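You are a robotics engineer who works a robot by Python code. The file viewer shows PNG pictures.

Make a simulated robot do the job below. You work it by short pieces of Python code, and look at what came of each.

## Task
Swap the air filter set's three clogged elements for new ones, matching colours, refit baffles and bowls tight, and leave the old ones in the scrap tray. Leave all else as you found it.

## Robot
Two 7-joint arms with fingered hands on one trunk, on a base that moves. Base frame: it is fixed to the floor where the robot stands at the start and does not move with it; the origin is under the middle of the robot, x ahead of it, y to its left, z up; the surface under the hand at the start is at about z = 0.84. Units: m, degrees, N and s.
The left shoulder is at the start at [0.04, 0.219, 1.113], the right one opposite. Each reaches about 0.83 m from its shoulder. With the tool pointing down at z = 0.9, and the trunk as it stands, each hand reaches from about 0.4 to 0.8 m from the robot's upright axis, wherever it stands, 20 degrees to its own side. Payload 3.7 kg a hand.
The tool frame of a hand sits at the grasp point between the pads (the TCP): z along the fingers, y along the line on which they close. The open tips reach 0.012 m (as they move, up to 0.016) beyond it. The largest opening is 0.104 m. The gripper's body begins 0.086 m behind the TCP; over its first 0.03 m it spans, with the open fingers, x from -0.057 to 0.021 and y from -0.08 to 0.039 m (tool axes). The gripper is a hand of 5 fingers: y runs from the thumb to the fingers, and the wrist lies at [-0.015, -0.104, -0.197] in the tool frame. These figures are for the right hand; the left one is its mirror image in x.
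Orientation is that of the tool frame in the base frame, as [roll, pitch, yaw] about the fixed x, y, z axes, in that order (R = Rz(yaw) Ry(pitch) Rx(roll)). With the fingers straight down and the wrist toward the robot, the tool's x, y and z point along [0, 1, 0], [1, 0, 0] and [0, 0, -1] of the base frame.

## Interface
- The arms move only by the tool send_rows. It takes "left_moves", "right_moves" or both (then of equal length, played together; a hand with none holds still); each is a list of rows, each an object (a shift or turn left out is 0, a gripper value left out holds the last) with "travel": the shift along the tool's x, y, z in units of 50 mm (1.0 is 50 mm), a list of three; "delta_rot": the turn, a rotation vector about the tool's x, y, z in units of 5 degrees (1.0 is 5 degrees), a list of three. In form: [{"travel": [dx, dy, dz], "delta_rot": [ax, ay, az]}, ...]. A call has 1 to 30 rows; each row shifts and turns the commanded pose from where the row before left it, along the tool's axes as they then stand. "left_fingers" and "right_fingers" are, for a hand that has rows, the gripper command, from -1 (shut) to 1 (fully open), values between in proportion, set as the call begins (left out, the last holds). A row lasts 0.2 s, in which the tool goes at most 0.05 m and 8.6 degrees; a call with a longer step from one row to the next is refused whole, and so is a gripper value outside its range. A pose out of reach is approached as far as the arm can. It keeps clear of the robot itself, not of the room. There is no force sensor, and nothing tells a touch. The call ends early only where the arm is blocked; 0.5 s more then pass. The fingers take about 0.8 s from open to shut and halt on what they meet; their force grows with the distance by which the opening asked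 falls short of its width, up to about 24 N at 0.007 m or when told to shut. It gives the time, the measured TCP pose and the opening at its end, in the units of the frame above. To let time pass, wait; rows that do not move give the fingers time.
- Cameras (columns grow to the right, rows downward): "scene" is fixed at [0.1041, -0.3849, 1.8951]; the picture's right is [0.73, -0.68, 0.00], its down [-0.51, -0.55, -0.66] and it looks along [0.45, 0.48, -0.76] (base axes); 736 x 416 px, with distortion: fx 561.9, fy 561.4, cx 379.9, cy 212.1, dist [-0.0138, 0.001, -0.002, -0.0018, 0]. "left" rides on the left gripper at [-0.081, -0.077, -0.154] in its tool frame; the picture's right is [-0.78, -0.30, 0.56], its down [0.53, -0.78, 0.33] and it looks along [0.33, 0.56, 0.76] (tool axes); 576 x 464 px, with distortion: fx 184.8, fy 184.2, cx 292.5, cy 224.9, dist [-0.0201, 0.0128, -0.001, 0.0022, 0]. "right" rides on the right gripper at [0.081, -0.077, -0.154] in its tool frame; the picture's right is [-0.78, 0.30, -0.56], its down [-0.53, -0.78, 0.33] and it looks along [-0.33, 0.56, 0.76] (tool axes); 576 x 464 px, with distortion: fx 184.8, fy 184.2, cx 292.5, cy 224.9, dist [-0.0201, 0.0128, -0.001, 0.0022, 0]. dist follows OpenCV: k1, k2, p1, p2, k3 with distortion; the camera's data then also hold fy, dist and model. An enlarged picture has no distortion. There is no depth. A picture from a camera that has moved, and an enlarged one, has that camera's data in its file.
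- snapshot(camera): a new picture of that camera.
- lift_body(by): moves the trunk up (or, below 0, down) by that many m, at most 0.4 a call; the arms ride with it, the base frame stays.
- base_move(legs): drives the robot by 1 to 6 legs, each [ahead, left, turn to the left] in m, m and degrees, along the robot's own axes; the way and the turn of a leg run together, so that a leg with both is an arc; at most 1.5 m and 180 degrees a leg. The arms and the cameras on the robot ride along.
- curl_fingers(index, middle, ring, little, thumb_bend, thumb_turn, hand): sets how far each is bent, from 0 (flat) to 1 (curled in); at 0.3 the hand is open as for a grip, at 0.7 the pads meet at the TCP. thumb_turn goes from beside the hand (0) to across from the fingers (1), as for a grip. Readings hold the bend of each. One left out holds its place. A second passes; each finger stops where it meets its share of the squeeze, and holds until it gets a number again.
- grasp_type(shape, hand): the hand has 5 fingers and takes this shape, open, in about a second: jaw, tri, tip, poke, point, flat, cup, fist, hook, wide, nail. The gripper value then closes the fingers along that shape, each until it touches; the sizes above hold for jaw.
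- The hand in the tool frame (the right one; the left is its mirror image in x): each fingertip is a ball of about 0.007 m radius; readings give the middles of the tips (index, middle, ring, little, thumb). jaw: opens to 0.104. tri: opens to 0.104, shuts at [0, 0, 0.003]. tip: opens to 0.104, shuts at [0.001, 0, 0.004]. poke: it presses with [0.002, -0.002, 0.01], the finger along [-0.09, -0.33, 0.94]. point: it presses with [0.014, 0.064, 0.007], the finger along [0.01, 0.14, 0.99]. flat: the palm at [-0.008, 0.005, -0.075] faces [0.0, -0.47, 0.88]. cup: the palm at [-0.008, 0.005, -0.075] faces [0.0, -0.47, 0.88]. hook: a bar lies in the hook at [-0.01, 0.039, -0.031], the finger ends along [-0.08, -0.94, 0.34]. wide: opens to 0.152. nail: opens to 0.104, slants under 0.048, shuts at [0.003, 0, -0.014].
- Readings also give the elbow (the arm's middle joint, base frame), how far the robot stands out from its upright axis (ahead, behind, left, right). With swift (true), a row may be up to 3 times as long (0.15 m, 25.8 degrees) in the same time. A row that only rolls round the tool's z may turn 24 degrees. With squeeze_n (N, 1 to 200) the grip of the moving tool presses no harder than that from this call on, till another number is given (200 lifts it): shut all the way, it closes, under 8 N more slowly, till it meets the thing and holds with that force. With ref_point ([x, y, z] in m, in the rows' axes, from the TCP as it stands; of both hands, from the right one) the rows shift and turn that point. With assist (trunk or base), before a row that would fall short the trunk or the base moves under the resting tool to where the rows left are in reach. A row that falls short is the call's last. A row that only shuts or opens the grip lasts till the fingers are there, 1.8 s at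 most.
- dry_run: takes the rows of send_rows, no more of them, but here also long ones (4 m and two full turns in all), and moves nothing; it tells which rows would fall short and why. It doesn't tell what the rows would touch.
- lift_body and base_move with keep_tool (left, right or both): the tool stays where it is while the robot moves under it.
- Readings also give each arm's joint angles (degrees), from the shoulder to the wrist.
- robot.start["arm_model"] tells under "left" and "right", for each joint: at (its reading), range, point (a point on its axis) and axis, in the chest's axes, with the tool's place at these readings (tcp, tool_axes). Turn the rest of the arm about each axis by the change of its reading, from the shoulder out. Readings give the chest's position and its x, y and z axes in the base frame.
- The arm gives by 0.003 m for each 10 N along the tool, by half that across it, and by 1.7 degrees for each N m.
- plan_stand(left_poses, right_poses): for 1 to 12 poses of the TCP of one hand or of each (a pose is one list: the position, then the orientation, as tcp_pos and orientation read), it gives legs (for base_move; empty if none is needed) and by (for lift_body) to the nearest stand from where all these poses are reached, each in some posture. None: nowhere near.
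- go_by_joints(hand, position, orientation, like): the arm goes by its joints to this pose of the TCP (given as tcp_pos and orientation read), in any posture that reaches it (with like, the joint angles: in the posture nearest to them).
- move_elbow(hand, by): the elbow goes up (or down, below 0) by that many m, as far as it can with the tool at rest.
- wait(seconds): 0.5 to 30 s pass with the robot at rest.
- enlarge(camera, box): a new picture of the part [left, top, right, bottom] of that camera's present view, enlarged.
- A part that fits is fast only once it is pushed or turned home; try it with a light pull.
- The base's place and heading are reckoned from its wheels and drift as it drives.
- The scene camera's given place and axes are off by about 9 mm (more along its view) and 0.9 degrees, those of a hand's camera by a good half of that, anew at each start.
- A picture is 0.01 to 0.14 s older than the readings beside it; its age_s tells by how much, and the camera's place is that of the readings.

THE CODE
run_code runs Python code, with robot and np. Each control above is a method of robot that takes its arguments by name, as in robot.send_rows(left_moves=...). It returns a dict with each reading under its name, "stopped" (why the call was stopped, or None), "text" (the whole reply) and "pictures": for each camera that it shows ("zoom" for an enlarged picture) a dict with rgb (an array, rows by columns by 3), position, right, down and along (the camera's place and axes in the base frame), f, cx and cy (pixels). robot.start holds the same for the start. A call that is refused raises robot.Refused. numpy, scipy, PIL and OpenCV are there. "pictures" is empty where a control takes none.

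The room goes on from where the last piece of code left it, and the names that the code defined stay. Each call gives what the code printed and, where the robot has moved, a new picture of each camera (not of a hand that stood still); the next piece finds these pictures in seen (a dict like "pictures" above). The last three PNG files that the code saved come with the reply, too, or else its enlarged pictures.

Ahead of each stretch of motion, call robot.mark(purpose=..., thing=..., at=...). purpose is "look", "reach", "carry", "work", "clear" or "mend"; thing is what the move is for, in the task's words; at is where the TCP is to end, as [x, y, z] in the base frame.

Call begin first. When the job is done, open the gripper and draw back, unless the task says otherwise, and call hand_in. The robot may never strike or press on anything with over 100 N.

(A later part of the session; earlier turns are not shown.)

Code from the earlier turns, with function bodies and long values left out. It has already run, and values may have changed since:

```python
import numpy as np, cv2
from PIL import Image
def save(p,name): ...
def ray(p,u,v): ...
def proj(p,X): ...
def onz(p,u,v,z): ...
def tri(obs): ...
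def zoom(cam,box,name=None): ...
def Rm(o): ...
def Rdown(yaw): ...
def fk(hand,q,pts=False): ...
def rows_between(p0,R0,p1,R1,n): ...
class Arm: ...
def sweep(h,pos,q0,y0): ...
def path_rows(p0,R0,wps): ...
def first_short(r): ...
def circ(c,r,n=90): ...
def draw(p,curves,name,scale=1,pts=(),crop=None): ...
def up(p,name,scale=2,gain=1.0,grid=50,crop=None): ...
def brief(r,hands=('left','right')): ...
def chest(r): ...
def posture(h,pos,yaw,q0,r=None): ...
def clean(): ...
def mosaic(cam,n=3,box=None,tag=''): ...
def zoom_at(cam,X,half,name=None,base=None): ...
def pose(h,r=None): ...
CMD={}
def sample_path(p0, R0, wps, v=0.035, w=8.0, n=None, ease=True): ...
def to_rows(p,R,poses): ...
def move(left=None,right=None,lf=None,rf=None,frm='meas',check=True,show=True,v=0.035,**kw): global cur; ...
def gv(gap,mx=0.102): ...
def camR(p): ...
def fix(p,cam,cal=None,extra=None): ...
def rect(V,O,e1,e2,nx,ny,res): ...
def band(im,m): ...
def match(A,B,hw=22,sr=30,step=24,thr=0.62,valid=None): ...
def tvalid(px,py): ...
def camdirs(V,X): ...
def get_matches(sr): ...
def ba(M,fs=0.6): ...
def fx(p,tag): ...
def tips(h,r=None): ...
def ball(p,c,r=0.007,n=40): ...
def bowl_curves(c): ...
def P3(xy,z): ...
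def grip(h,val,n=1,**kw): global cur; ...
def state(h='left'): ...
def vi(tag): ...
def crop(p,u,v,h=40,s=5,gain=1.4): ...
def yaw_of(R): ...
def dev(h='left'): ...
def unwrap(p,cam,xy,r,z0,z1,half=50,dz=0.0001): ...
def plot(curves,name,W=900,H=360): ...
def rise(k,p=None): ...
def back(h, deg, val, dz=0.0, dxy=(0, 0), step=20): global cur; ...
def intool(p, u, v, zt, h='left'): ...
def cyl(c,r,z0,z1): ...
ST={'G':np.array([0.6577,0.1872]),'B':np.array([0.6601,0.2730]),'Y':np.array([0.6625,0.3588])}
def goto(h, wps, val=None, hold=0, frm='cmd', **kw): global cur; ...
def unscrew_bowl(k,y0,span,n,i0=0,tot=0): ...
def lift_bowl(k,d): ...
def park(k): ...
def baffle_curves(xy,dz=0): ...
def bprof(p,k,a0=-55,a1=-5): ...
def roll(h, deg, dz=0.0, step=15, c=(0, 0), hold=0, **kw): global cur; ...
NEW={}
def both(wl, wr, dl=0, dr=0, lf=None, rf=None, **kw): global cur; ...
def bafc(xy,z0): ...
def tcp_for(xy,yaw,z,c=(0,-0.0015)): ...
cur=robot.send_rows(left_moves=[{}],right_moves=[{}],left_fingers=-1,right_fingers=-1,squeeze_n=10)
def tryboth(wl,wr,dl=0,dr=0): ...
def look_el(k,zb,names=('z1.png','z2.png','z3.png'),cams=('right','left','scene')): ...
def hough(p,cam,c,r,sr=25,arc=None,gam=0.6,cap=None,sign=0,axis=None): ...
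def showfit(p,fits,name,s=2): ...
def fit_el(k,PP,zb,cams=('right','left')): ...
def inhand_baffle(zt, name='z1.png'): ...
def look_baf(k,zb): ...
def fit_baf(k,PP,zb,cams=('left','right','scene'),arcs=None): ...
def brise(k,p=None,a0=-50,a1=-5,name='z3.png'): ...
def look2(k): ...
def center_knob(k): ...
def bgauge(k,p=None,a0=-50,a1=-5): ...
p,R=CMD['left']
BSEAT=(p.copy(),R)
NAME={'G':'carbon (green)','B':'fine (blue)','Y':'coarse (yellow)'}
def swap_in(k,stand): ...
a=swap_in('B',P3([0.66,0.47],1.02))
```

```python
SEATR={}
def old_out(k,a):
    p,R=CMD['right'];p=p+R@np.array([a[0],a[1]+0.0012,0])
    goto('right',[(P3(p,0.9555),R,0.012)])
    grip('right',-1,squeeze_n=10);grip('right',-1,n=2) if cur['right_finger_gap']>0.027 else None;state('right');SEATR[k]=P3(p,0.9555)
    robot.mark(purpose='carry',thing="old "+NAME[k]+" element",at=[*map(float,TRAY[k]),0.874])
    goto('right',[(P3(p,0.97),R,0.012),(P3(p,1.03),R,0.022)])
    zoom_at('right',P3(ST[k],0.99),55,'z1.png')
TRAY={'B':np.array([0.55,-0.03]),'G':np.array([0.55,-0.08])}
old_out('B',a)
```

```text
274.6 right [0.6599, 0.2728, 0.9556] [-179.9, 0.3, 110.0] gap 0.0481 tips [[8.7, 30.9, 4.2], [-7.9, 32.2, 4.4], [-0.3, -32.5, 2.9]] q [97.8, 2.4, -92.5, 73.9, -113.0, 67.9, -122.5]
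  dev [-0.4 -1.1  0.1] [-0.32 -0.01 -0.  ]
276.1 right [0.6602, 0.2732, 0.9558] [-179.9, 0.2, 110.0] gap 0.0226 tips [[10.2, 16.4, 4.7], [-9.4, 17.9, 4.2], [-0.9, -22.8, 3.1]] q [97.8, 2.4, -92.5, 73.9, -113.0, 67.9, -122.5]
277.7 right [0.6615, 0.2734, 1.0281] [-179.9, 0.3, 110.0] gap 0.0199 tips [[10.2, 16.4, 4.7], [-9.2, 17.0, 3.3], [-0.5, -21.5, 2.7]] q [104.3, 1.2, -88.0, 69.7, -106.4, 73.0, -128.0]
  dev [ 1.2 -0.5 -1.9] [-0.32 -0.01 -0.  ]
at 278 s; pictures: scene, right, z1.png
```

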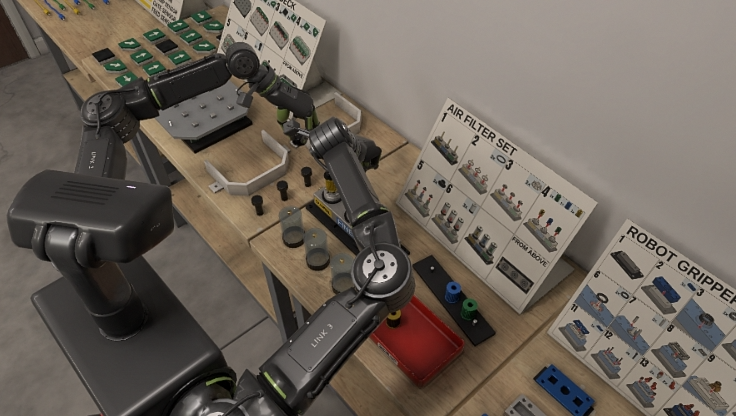

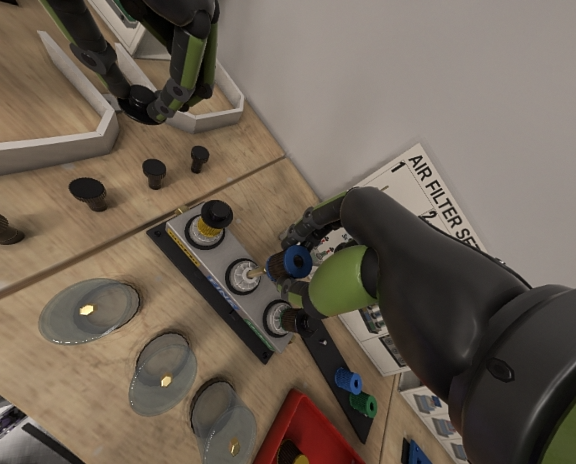

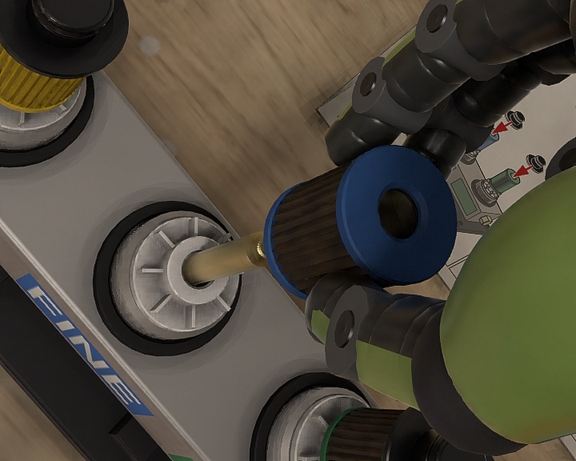

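```python
def to_tray_and_new(k):
    goto('right',[(P3([0.63,0.12],1.032),Rdown(108)),(P3(TRAY[k]+[0.005,0.01],0.95),Rdown(100)),(P3(TRAY[k],0.895),Rdown(100),0.025),(P3(TRAY[k],0.8745),Rdown(100),0.01)])
    zoom_at('right',P3(TRAY[k],0.87),55,'z2.png')
    robot.mark(purpose='clear',thing="old "+NAME[k]+" element",at=[*map(float,TRAY[k]),0.92])
    goto('right',[(P3(TRAY[k],0.895),Rdown(100),0.015),(P3(TRAY[k],0.925),Rdown(100),0.03)],val=gv(0.048),hold=2)
    robot.mark(purpose='reach',thing="new "+NAME[k]+" element",at=[*map(float,NEW[k][:2]),0.878])
    goto('right',[(tcp_for(NEW[k][:2]-[0.03,0],105,0.935),Rdown(104)),(tcp_for(NEW[k],105,0.912),Rdown(105),0.02)])
    p=zoom_at('right',P3(NEW[k],0.885),39);f=hough(p,'right',P3(NEW[k],0.891),0.015,22);f2=hough(p,'right',P3(NEW[k],0.8515),0.015,15,arc=(-80,80));showfit(p,[f,f2],'z1.png')
    a=intool(p,*f[0],CMD['right'][0][2]-0.891,'right');print('element top in tool',(a*1000).round(1));return a
a=to_tray_and_new('B')
```

```text
281.7 right [0.551, -0.0302, 0.8751] [-179.9, 0.2, 100.2] gap 0.0197 tips [[10.4, 15.6, 4.4], [-9.2, 16.9, 3.5], [-0.5, -21.5, 2.7]] q [87.8, 60.3, -95.2, 125.9, -128.8, 65.8, -115.5]
  dev [ 1.  -0.2  0.6] [-0.21  0.06  0.2 ]
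284.1 right [0.5509, -0.0301, 0.9242] [180.0, 0.1, 100.2] gap 0.0487 tips [[7.9, 31.5, 4.1], [-8.7, 31.4, 4.3], [-0.9, -31.9, 2.3]] q [94.5, 60.6, -92.7, 126.6, -120.2, 69.8, -118.2]
  dev [ 0.9 -0.1 -0.8] [-0.1  -0.02  0.2 ]
285.8 right [0.6855, -0.0203, 0.9131] [-179.8, 0.1, 105.4] gap 0.0487 tips [[7.9, 31.5, 4.1], [-8.7, 31.4, 4.3], [-0.9, -31.9, 2.3]] q [91.2, 45.0, -91.3, 92.9, -111.8, 58.8, -141.1]
  dev [ 1.5 -0.8  1.1] [-0.15  0.17  0.4 ]
element top in tool [ 1.4 -1.6 21. ]
at 286 s; pictures: scene, right, z2.png, z1.png
```

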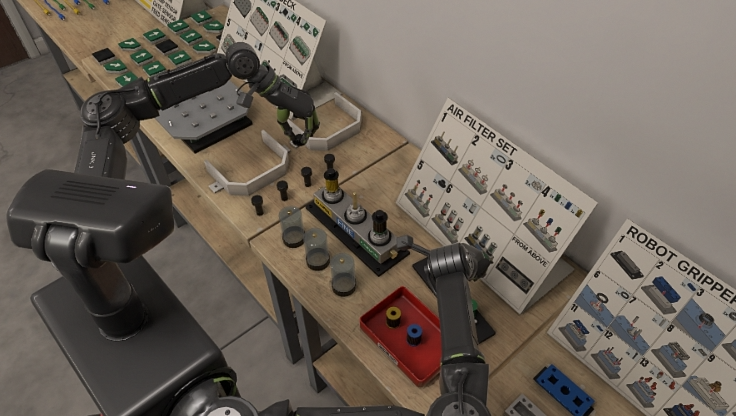

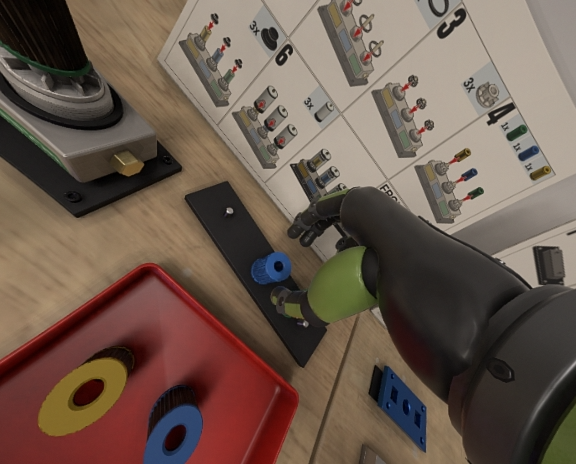

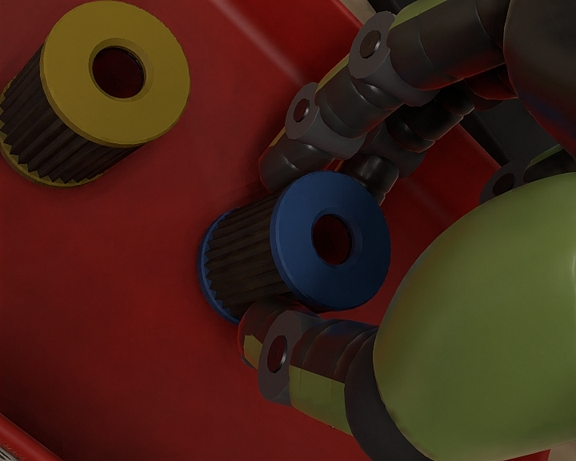

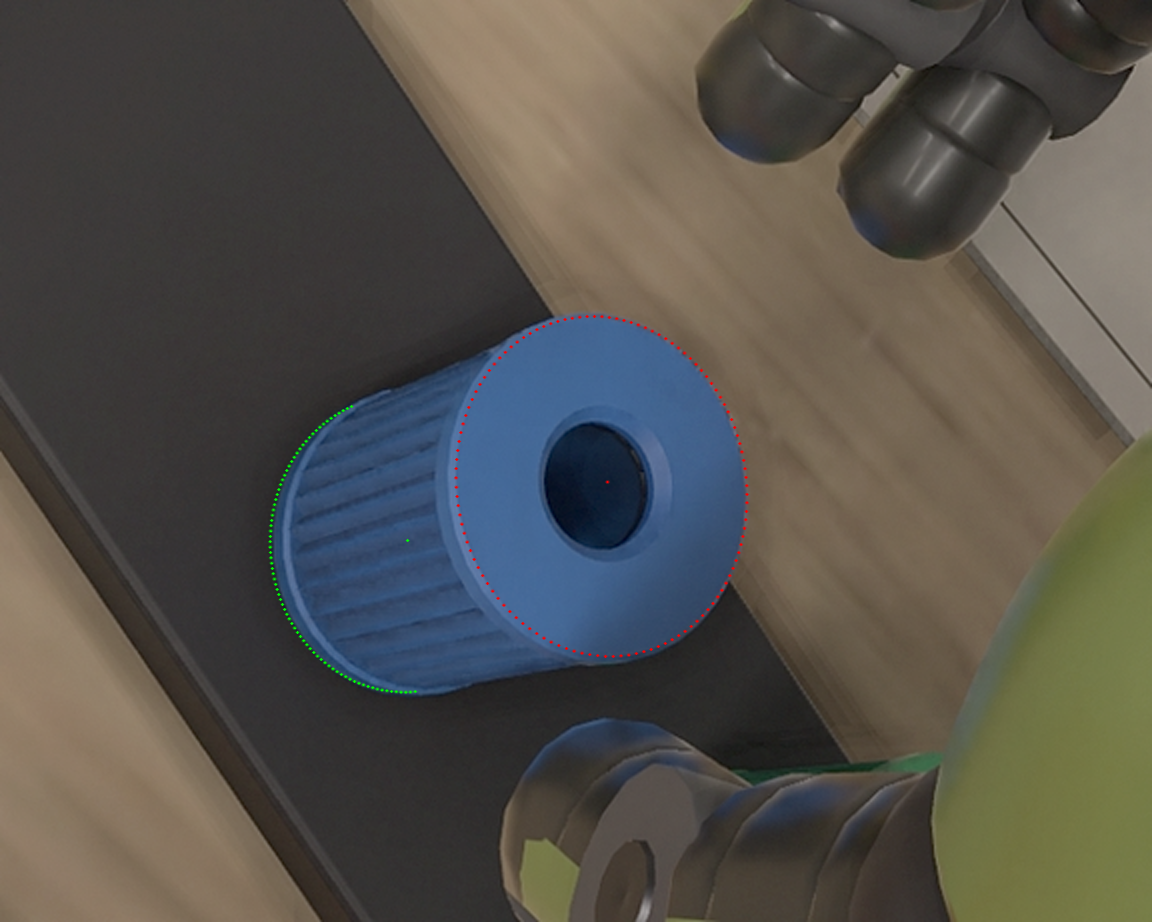

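```python
def new_in(k,a,xoff):
    p,R=CMD['right'];p=p+R@np.array([a[0]-0.0012,a[1]+0.0012,0])
    goto('right',[(P3(p,0.878),R,0.012)])
    grip('right',-1,squeeze_n=10);grip('right',-1,n=2) if cur['right_finger_gap']>0.027 else None;state('right')
    robot.mark(purpose='carry',thing="new "+NAME[k]+" element",at=[*map(float,ST[k]),0.955])
    T=SEATR[k]-Rdown(110)@np.array([xoff,0,0])
    goto('right',[(P3(p,0.903),R,0.015),(P3([0.675,0.06],1.02),Rdown(108)),(P3([0.668,0.125],1.035),Rdown(110)),(P3(T,1.033),Rdown(110)),(P3(T,1.014),Rdown(110),0.015)])
    PP={c:zoom_at(c,P3(ST[k],0.985),42) for c in ('right','left')}
    return PP,fit_el(k,PP,0.9885)
PP,(top,bot,hub)=new_in('B',a,0.0012)
```

```text
287.1 right [0.6844, -0.0204, 0.8771] [-179.8, 0.1, 105.4] gap 0.0487 tips [[7.9, 31.5, 4.1], [-8.7, 31.4, 4.3], [-0.9, -31.9, 2.3]] q [89.0, 44.7, -94.9, 92.6, -114.9, 54.2, -138.6]
  dev [ 0.8 -1.  -0.9] [-0.15  0.17  0.4 ]
288.6 right [0.6844, -0.0202, 0.8772] [-179.8, 0.1, 105.4] gap 0.0237 tips [[8.8, 20.0, 3.6], [-8.8, 17.8, 4.1], [0.3, -19.3, 3.6]] q [89.0, 44.7, -94.9, 92.6, -114.9, 54.2, -138.6]
292.8 right [0.6605, 0.2709, 1.0131] [179.9, 0.0, 109.9] gap 0.0229 tips [[8.3, 19.0, 4.2], [-9.0, 17.4, 4.9], [0.3, -19.3, 3.6]] q [102.8, 2.2, -89.6, 72.1, -108.0, 71.3, -125.7]
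  dev [-0.2 -1.9 -0.9] [ 0.03 -0.09 -0.1 ]
top [0.6601 0.2732 1.0276] [0.1 0.1]
bottom [0.6591 0.2718 0.9882] [0.3 0.3]
hub [0.6598 0.273  0.9287] [0.1 0.1]
top-hub mm [ 0.3  0.2 98.9] bottom-hub mm [-0.7 -1.2 59.4]
at 293 s; pictures: scene, right, z1.png, z2.png
```

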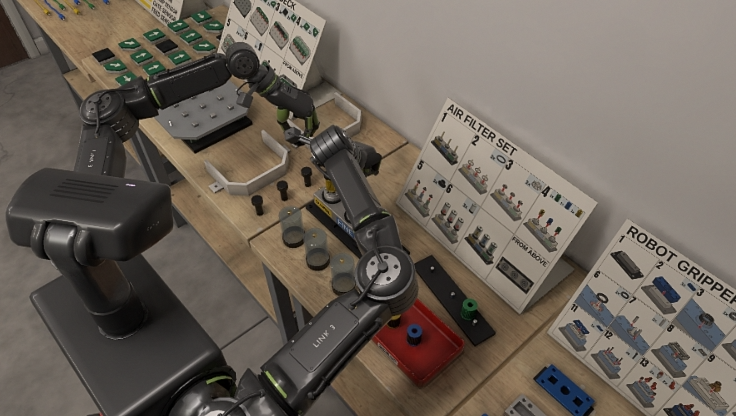

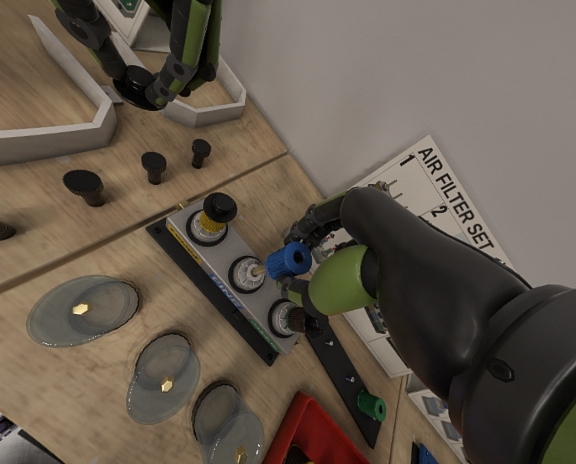

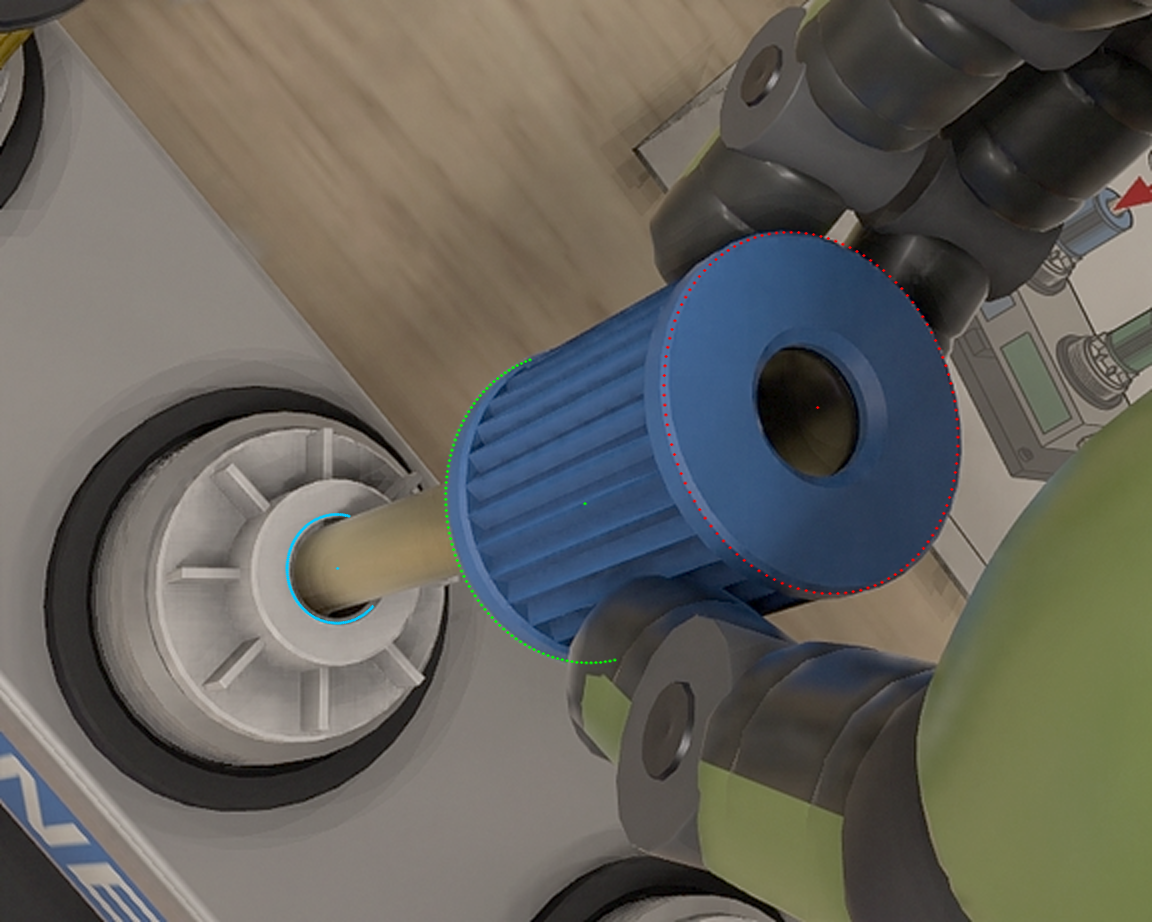

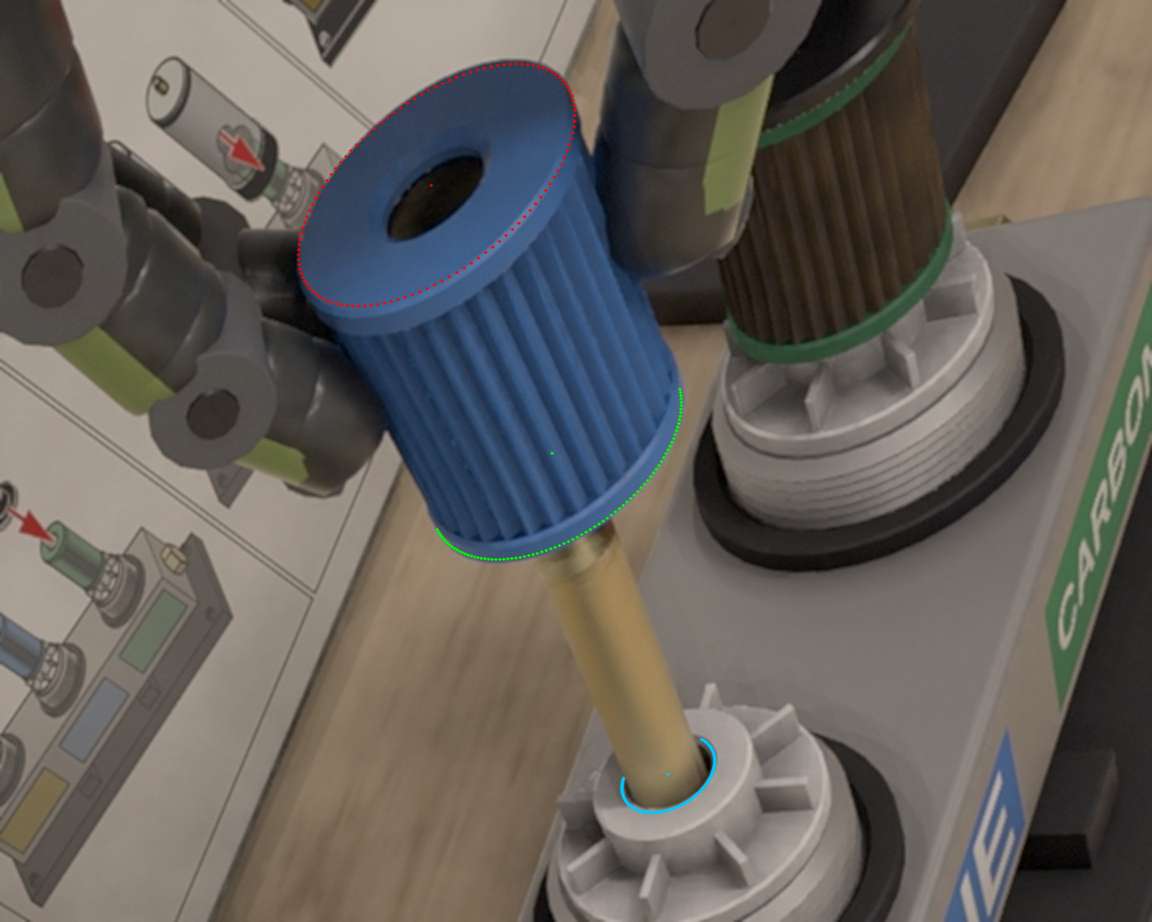

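```python
def slide_on(k,top,bot,hub):
    p,R=CMD['right'];db=(hub-bot)*[1,1,0];dm=(hub-(0.7*top+0.3*bot))*[1,1,0];H=bot[2]-hub[2]
    goto('right',[(p+db-[0,0,0.006],R,0.006),(p+db-[0,0,0.018],R,0.006),(p+dm-[0,0,H-0.008],R,0.012),(p+dm-[0,0,H+0.0003],R,0.005)])
    for c,nm in (('right','z1.png'),('left','z2.png')): draw(fix(zoom_at(c,P3(ST[k],0.95),39),c),cyl(ST[k],0.015,0.9295,0.969),nm,1)
slide_on('B',top,bot,hub)
a,b=inhand_baffle(BSEAT[0][2]+0.0014-0.969,'z3.png')
```

```text
294.9 right [0.661, 0.2734, 0.9539] [179.9, 0.0, 110.1] gap 0.0229 tips [[8.3, 19.0, 4.2], [-9.0, 17.4, 4.9], [-1.1, -19.0, 3.1]] q [97.8, 2.5, -93.5, 74.3, -113.1, 66.9, -121.7]
  dev [ 0.3  0.4 -0.4] [ 0.03 -0.09  0.1 ]
knob top in tool [ 2.2 -0.2 -0.4] disc [ 2.7 -1.4 13.7]
at 295 s; pictures: scene, right, z1.png, z2.png, z3.png
```

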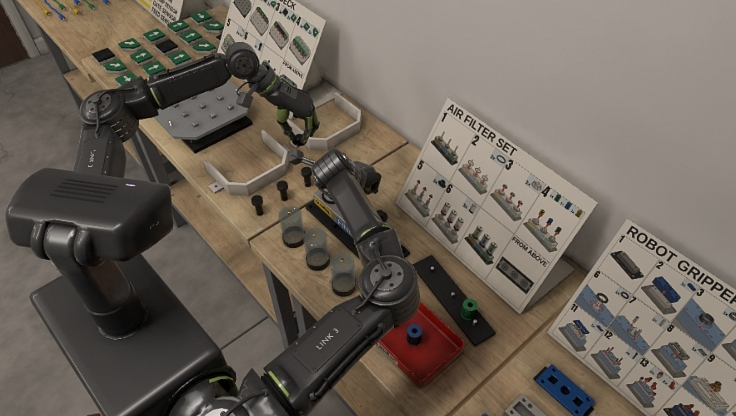

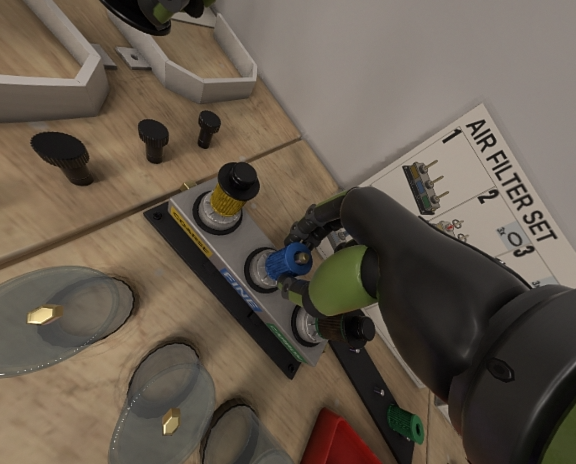

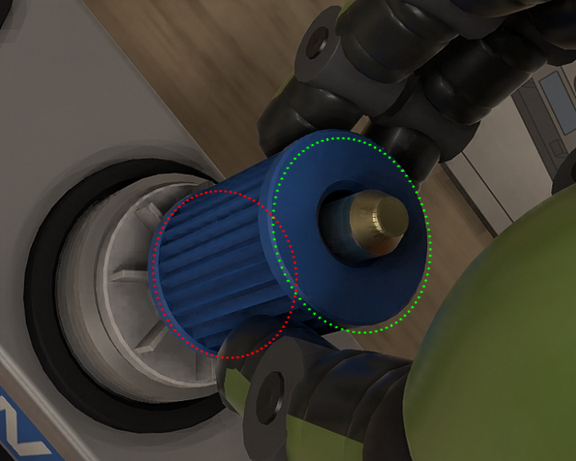

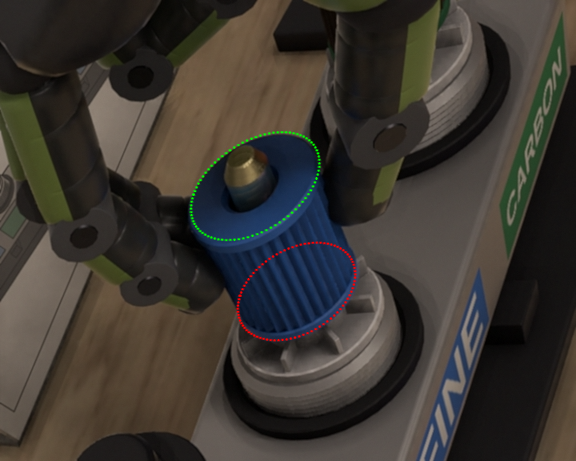

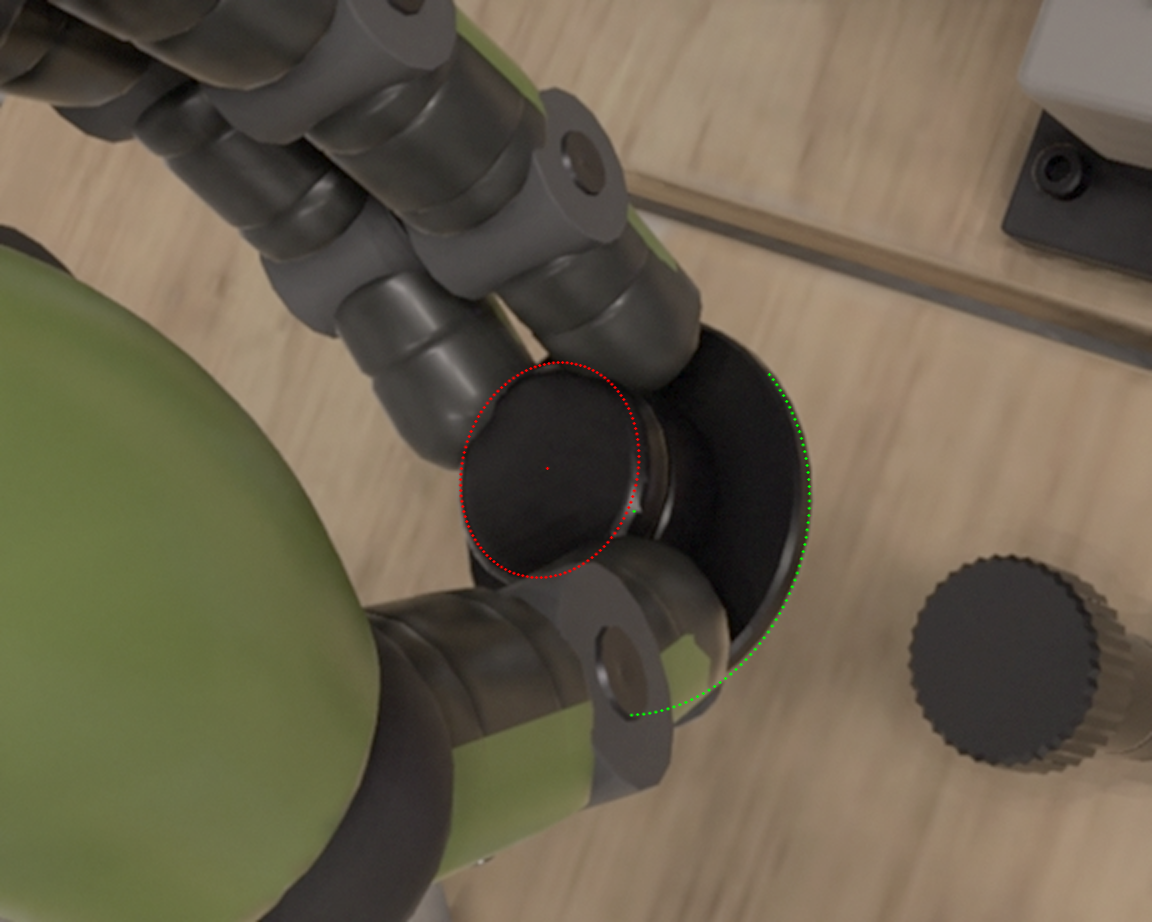

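```python
def fit_baf(k,zb):
    PP={c:zoom_at(c,P3(ST[k],0.975),39 if c!='scene' else 35) for c in ('left','right','scene')};F={};obs=[];obs2=[];ims=[]
    for c in PP:
        sr={'left':14,'right':20,'scene':8}[c]
        f0=hough(PP[c],c,P3(ST[k],0.9015),0.0262,sr//2+4,arc=(-80,80),sign=1) if False else None
        fe=hough(PP[c],c,P3(ST[k],0.9295),0.015,sr//2+3,arc=(-80,80),gam=1.0,cap=0.2)
        fd=hough(PP[c],c,P3(ST[k],zb+0.0004),0.018,sr,arc=(-85,85),gam=1.0,cap=0.1)
        fk_=hough(PP[c],c,P3(ST[k],zb+0.0146),0.0093,sr,gam=0.45,cap=0.02)
        im=showfit(PP[c],[fd,fe,fk_],{'left':'z1.png','right':'z2.png','scene':'z3.png'}[c])
        q=dict(fix(PP[c],c));o,d=ray(q,*fe[0]);X=P3(ST[k],0.9295)
        if c!='scene': q['position']=o+(X-o)-d*((X-o)@d)
        obs.append((q,*fd[0]))
        if c!='right': obs2.append((q,*fk_[0]))
    X,e=tri(obs);print('disc - axis mm',((X-P3(ST[k],0.9694))*1000).round(1),(np.array(e)*1000).round(1))
    X2,e=tri(obs2);print('knob - axis mm',((X2-P3(ST[k],0.9836))*1000).round(1),(np.array(e)*1000).round(1))
    return X-P3(ST[k],0.9694),X2-P3(ST[k],0.9836)
def baffle_back(k,T,rstand):
    robot.mark(purpose='clear',thing="new "+NAME[k]+" element",at=[float(x) for x in rstand[0]])
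    p,R=CMD['right']
    goto('right',[(P3(p,0.975),R,0.015),(P3(p,1.015),R,0.03)],val=gv(0.048),hold=2)
    robot.mark(purpose='carry',thing=NAME[k]+" station's baffle",at=[*map(float,ST[k]),0.982])
    RL=CMD['left'][1]
    both([(P3(T,1.02)+[0,0.02,0],RL),(T+[0,0,0.0175],RL,0.012)],[(P3(p-[0,0.05,0],1.04),Rdown(112)),rstand],dl=3)
    return fit_baf(k,0.969+0.0175)
T=BSEAT[0]-BSEAT[1]@np.array([0.0018,0.0002,0])+[0,0,0.001]
d1,d2=baffle_back('B',T,(P3([0.66,0.0],1.04),Rdown(120)))
```

```text
297.4 right [0.6594, 0.2727, 1.0145] [179.8, 0.0, 109.8] gap 0.0491 tips [[8.1, 31.3, 4.1], [-8.0, 31.1, 4.6], [-0.3, -33.2, 3.1]] q [103.1, 1.9, -89.8, 71.7, -107.6, 71.2, -125.7]
  dev [-1.3 -0.3 -0.5] [ 0.07 -0.19 -0.2 ]
300.9 left [0.6594, 0.2712, 1.0007] [-180.0, 0.1, 45.1] gap 0.0119 tips [[-9.4, 9.0, 5.0], [9.4, 10.2, 3.9], [0.1, -16.8, 3.0]] q [108.4, 38.2, -100.8, 88.3, 101.1, -53.9, 4.8]
  dev [ 0.5 -1.1  0.4] [-0.07  0.07  0.1 ]
300.9 right [0.6606, -0.0005, 1.0393] [179.9, -0.1, 120.0] gap 0.0491 tips [[8.1, 31.3, 4.1], [-8.0, 31.1, 4.6], [-0.3, -33.2, 3.1]] q [101.4, 44.6, -82.8, 91.6, -93.5, 69.3, -160.6]
  dev [ 0.6 -0.5 -0.7] [ 0.14 -0.04 -0.  ]
disc - axis mm [ 0.1  0.6 15.1] [0.2 0.8 1. ]
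knob - axis mm [-1.  -0.5 18.4] [0.1 0.1]
at 301 s; pictures: scene, right, left, z1.png, z2.png, z3.png
```

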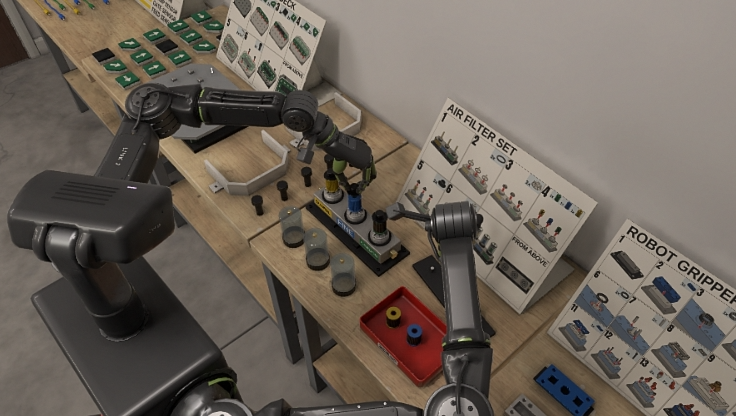

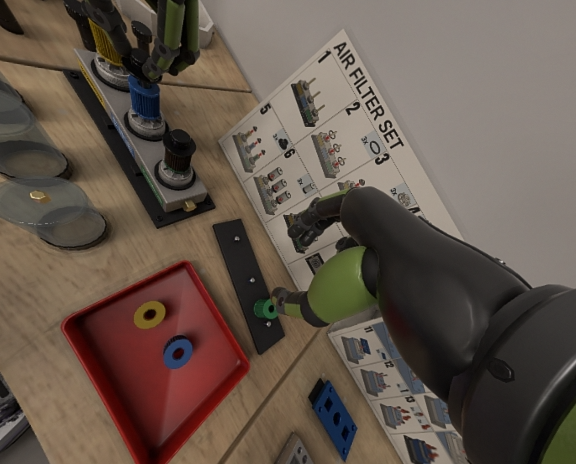

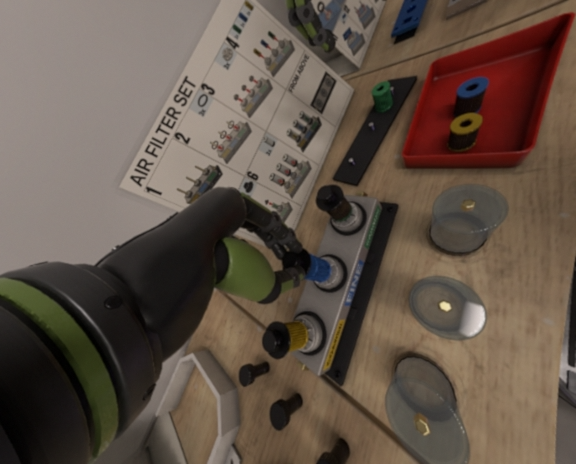

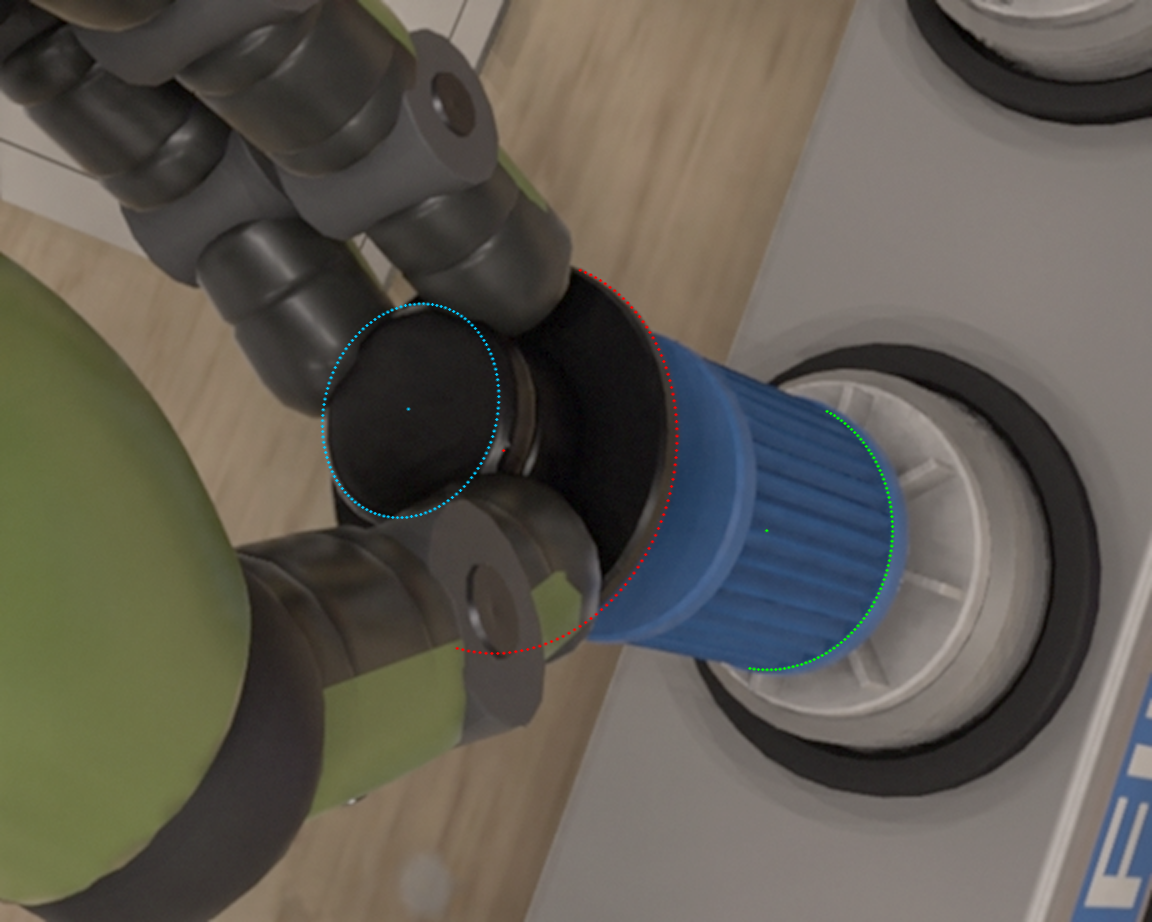

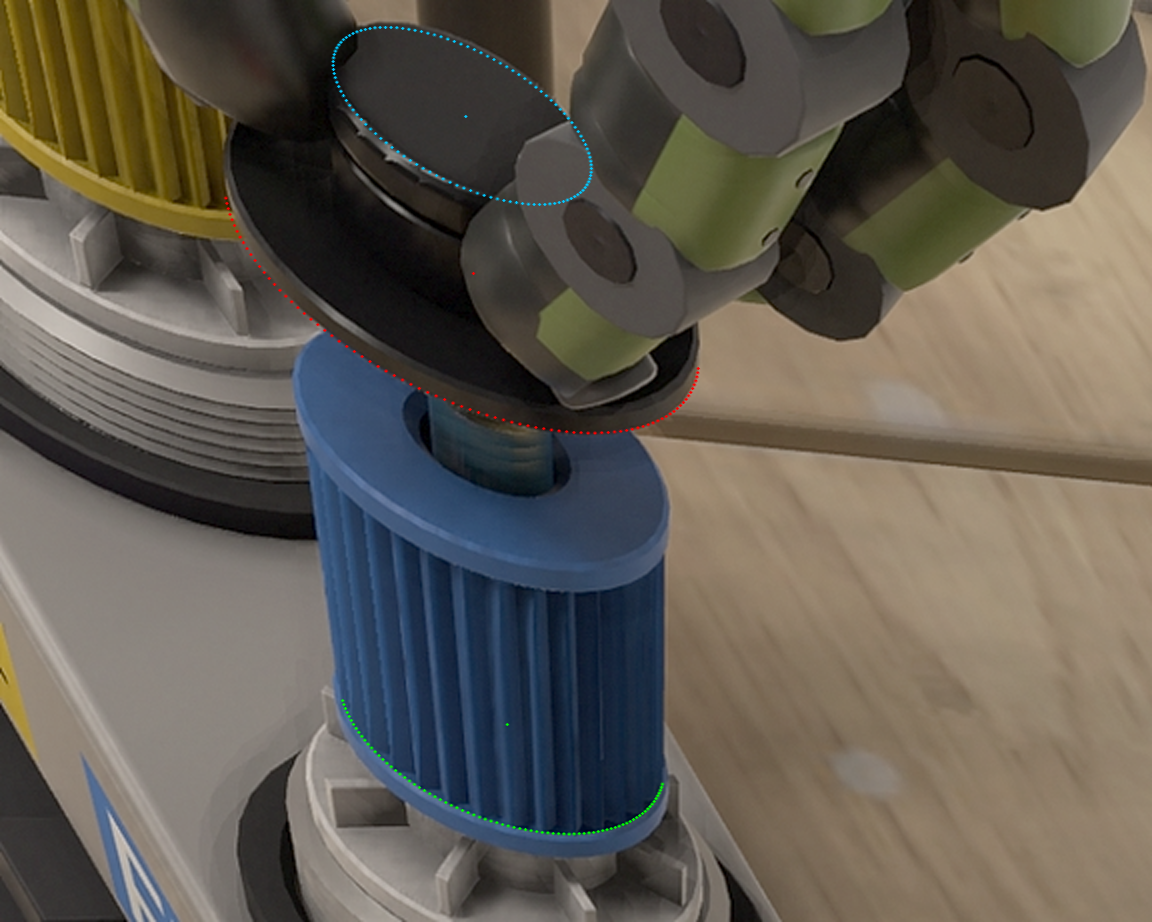

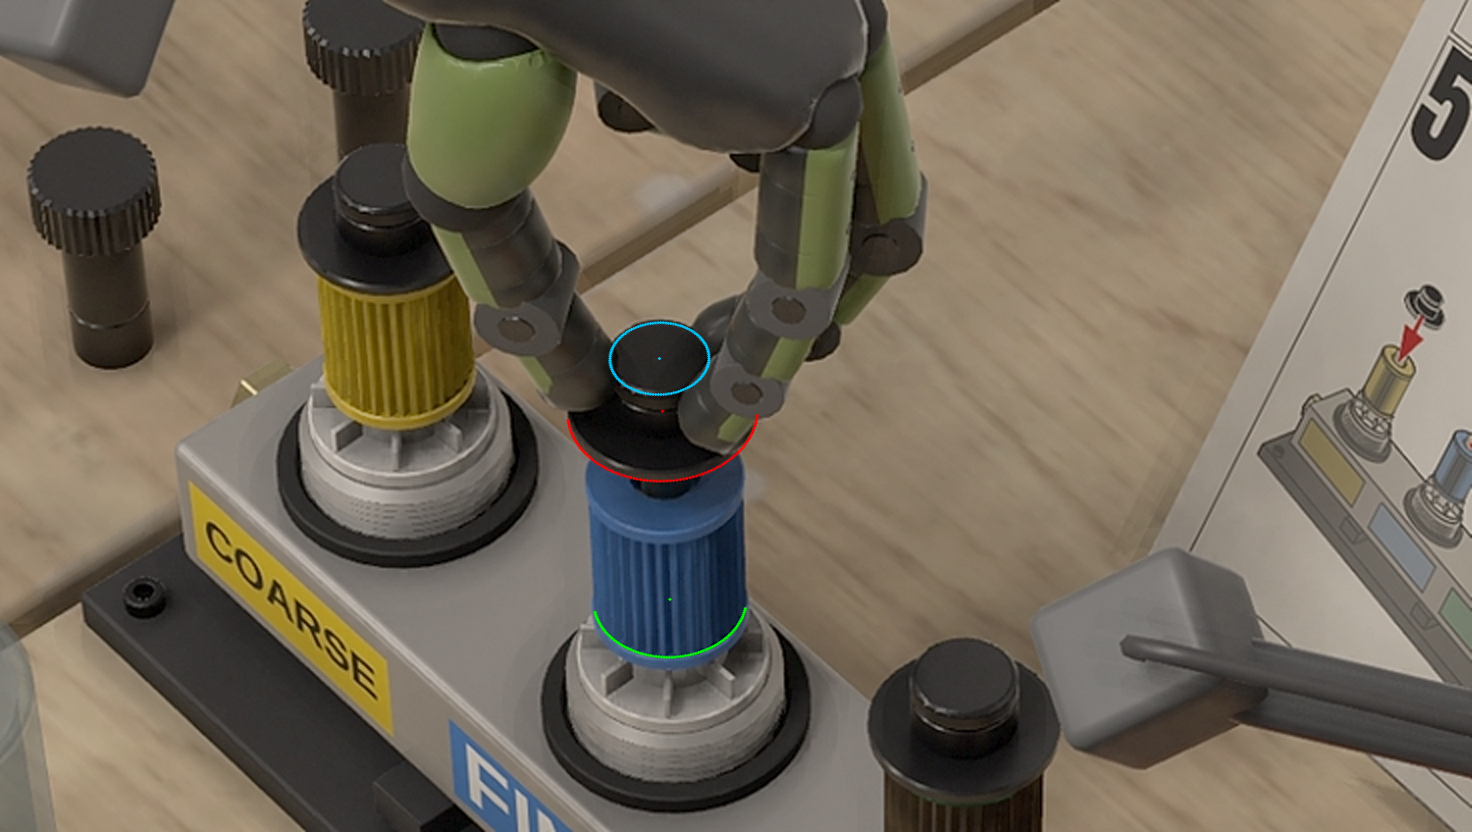

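```python
def press_baffle(k,d):
    p,R=CMD['left'];p=p+[d[0],d[1],0];S=p-[0,0,0.0175]
    goto('left',[(p-[0,0,0.004],R,0.004),(S,R,0.005)])
    robot.mark(purpose='work',thing=NAME[k]+" station's baffle",at=[*map(float,ST[k]),0.975])
    goto('left',[(S-[0,0,0.0075],R,0.0025)]);print(bgauge(k))
    a,b,c=look2(k);brise(k,c,name='z2.png');return S,R
S,R=press_baffle('B',(0.0003,0.0))
```

```text
302.3 left [0.6596, 0.2709, 0.9833] [179.9, 0.1, 45.1] gap 0.0123 tips [[-9.0, 8.9, 3.7], [9.4, 10.2, 3.9], [1.7, -16.9, 2.2]] q [106.7, 38.6, -101.3, 89.3, 99.3, -52.1, 5.5]
  dev [ 0.4 -1.4  0.5] [-0.14 -0.    0.1 ]
303.2 left [0.6601, 0.2701, 0.981] [179.7, 0.0, 45.2] gap 0.0126 tips [[-9.0, 7.7, 4.5], [9.4, 10.2, 3.9], [0.8, -15.7, 2.3]] q [106.3, 38.6, -101.3, 89.2, 98.9, -51.7, 5.5]
  dev [ 0.9 -2.2  5.7] [-0.21 -0.21  0.2 ]
(array([0.9728]), array([0.9728]))
at 303 s; pictures: scene, left, z1.png, z2.png
```

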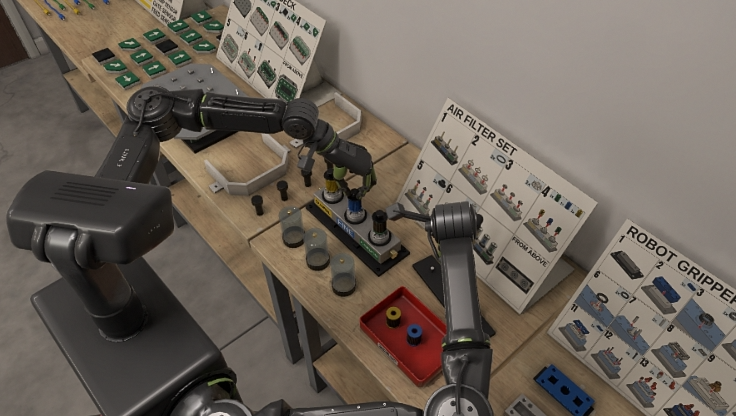

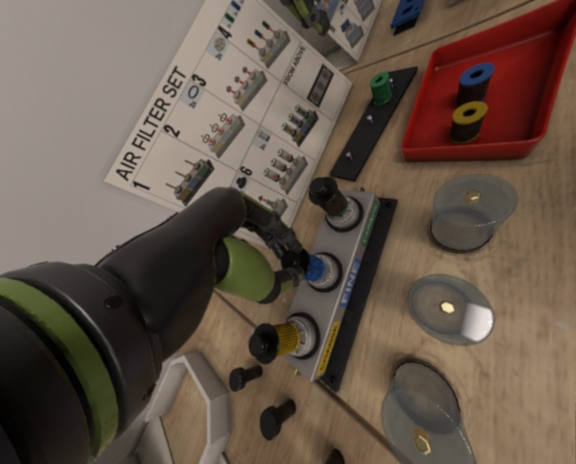

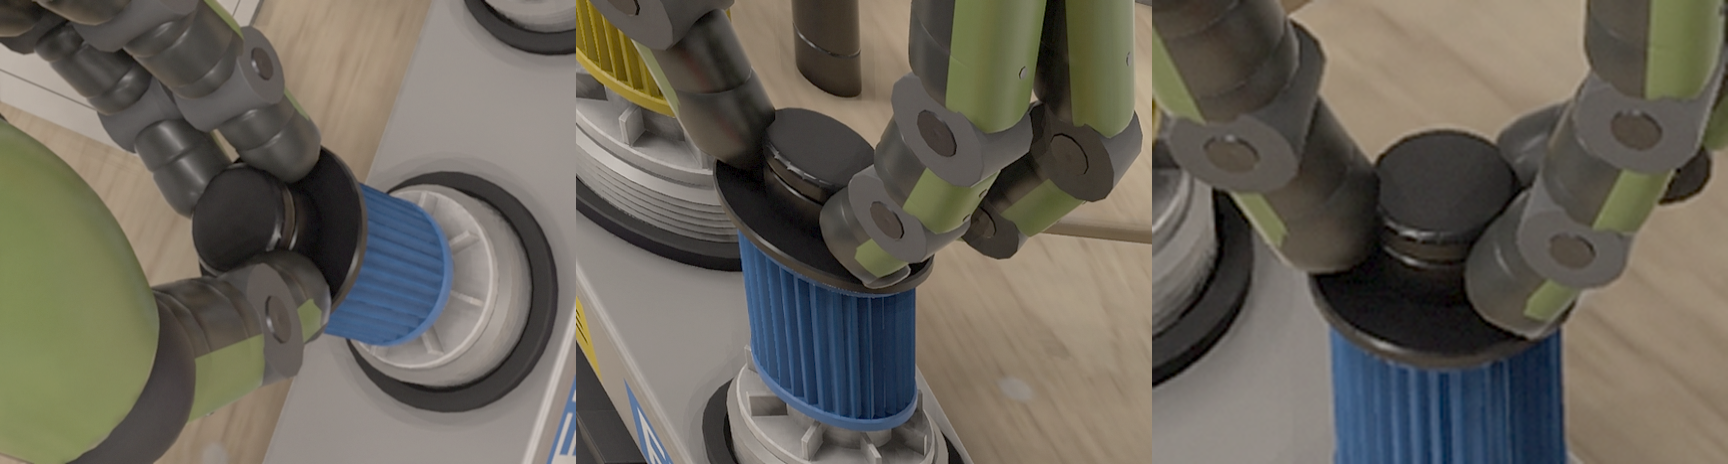

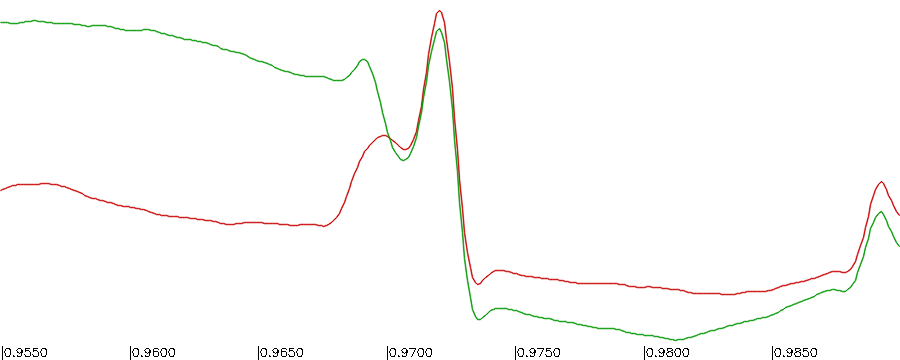

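```python
def pull_check(k,S,R,dz=0.0004):
    goto('left',[(S+[0,0,dz],R,0.003)]);e0,e1_=bgauge(k);print('gauge',e0,e1_);look2(k)
    return len(e0)==len(e1_) and abs(e0[-1]-e1_[-1])<0.00025
ok=pull_check('B',S,R);print(ok)
if ok:
    Image.open('z1.png').save('z2.png')
    robot.mark(purpose='clear',thing="fine station's baffle",at=[0.66,0.272,1.003])
    goto('left',[(P3(S,1.003),R,0.012)],val=gv(0.034),hold=2)
    robot.mark(purpose='reach',thing="carbon station's baffle",at=[0.658,0.187,0.982])
    Tg=BSEAT[0]+P3(ST['G']-ST['B'],0)
    goto('left',[(P3(Tg,1.008)+[0,0.03,0],R),(P3(Tg,1.0),R,0.025)])
    a=center_knob('G')
```

```text
304.4 left [0.6599, 0.2718, 0.9823] [-179.9, 0.1, 45.1] gap 0.0113 tips [[-8.9, 9.6, 3.9], [9.4, 10.2, 3.9], [-0.4, -15.7, 3.2]] q [106.4, 38.7, -101.0, 89.1, 99.2, -52.4, 5.4]
  dev [ 0.7 -0.5 -0.9] [-0.    0.14  0.1 ]
gauge [0.9728] [0.9728]
True
306.4 left [0.6602, 0.2716, 1.0026] [180.0, 0.1, 45.1] gap 0.0359 tips [[-8.1, 25.2, 3.4], [8.9, 23.9, 4.2], [0.3, -26.2, 2.9]] q [107.8, 38.3, -99.6, 88.2, 100.5, -54.7, 4.9]
  dev [ 1.  -0.7 -0.4] [-0.07  0.07  0.1 ]
307.6 left [0.6573, 0.1859, 0.9999] [-179.9, 0.1, 45.1] gap 0.0359 tips [[-8.1, 25.2, 3.4], [8.9, 23.9, 4.2], [0.3, -26.2, 2.9]] q [108.7, 26.4, -101.5, 85.4, 97.3, -52.2, 15.4]
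  dev [-0.6 -1.7 -0.1] [-0.    0.14  0.1 ]
in tool: knob [ 1.   0.4 16.4] foot [-0.1 -0.5 70.5] oring [ 0.7  0.6 98.5]
at 308 s; pictures: scene, left, z2.png, z1.png
```

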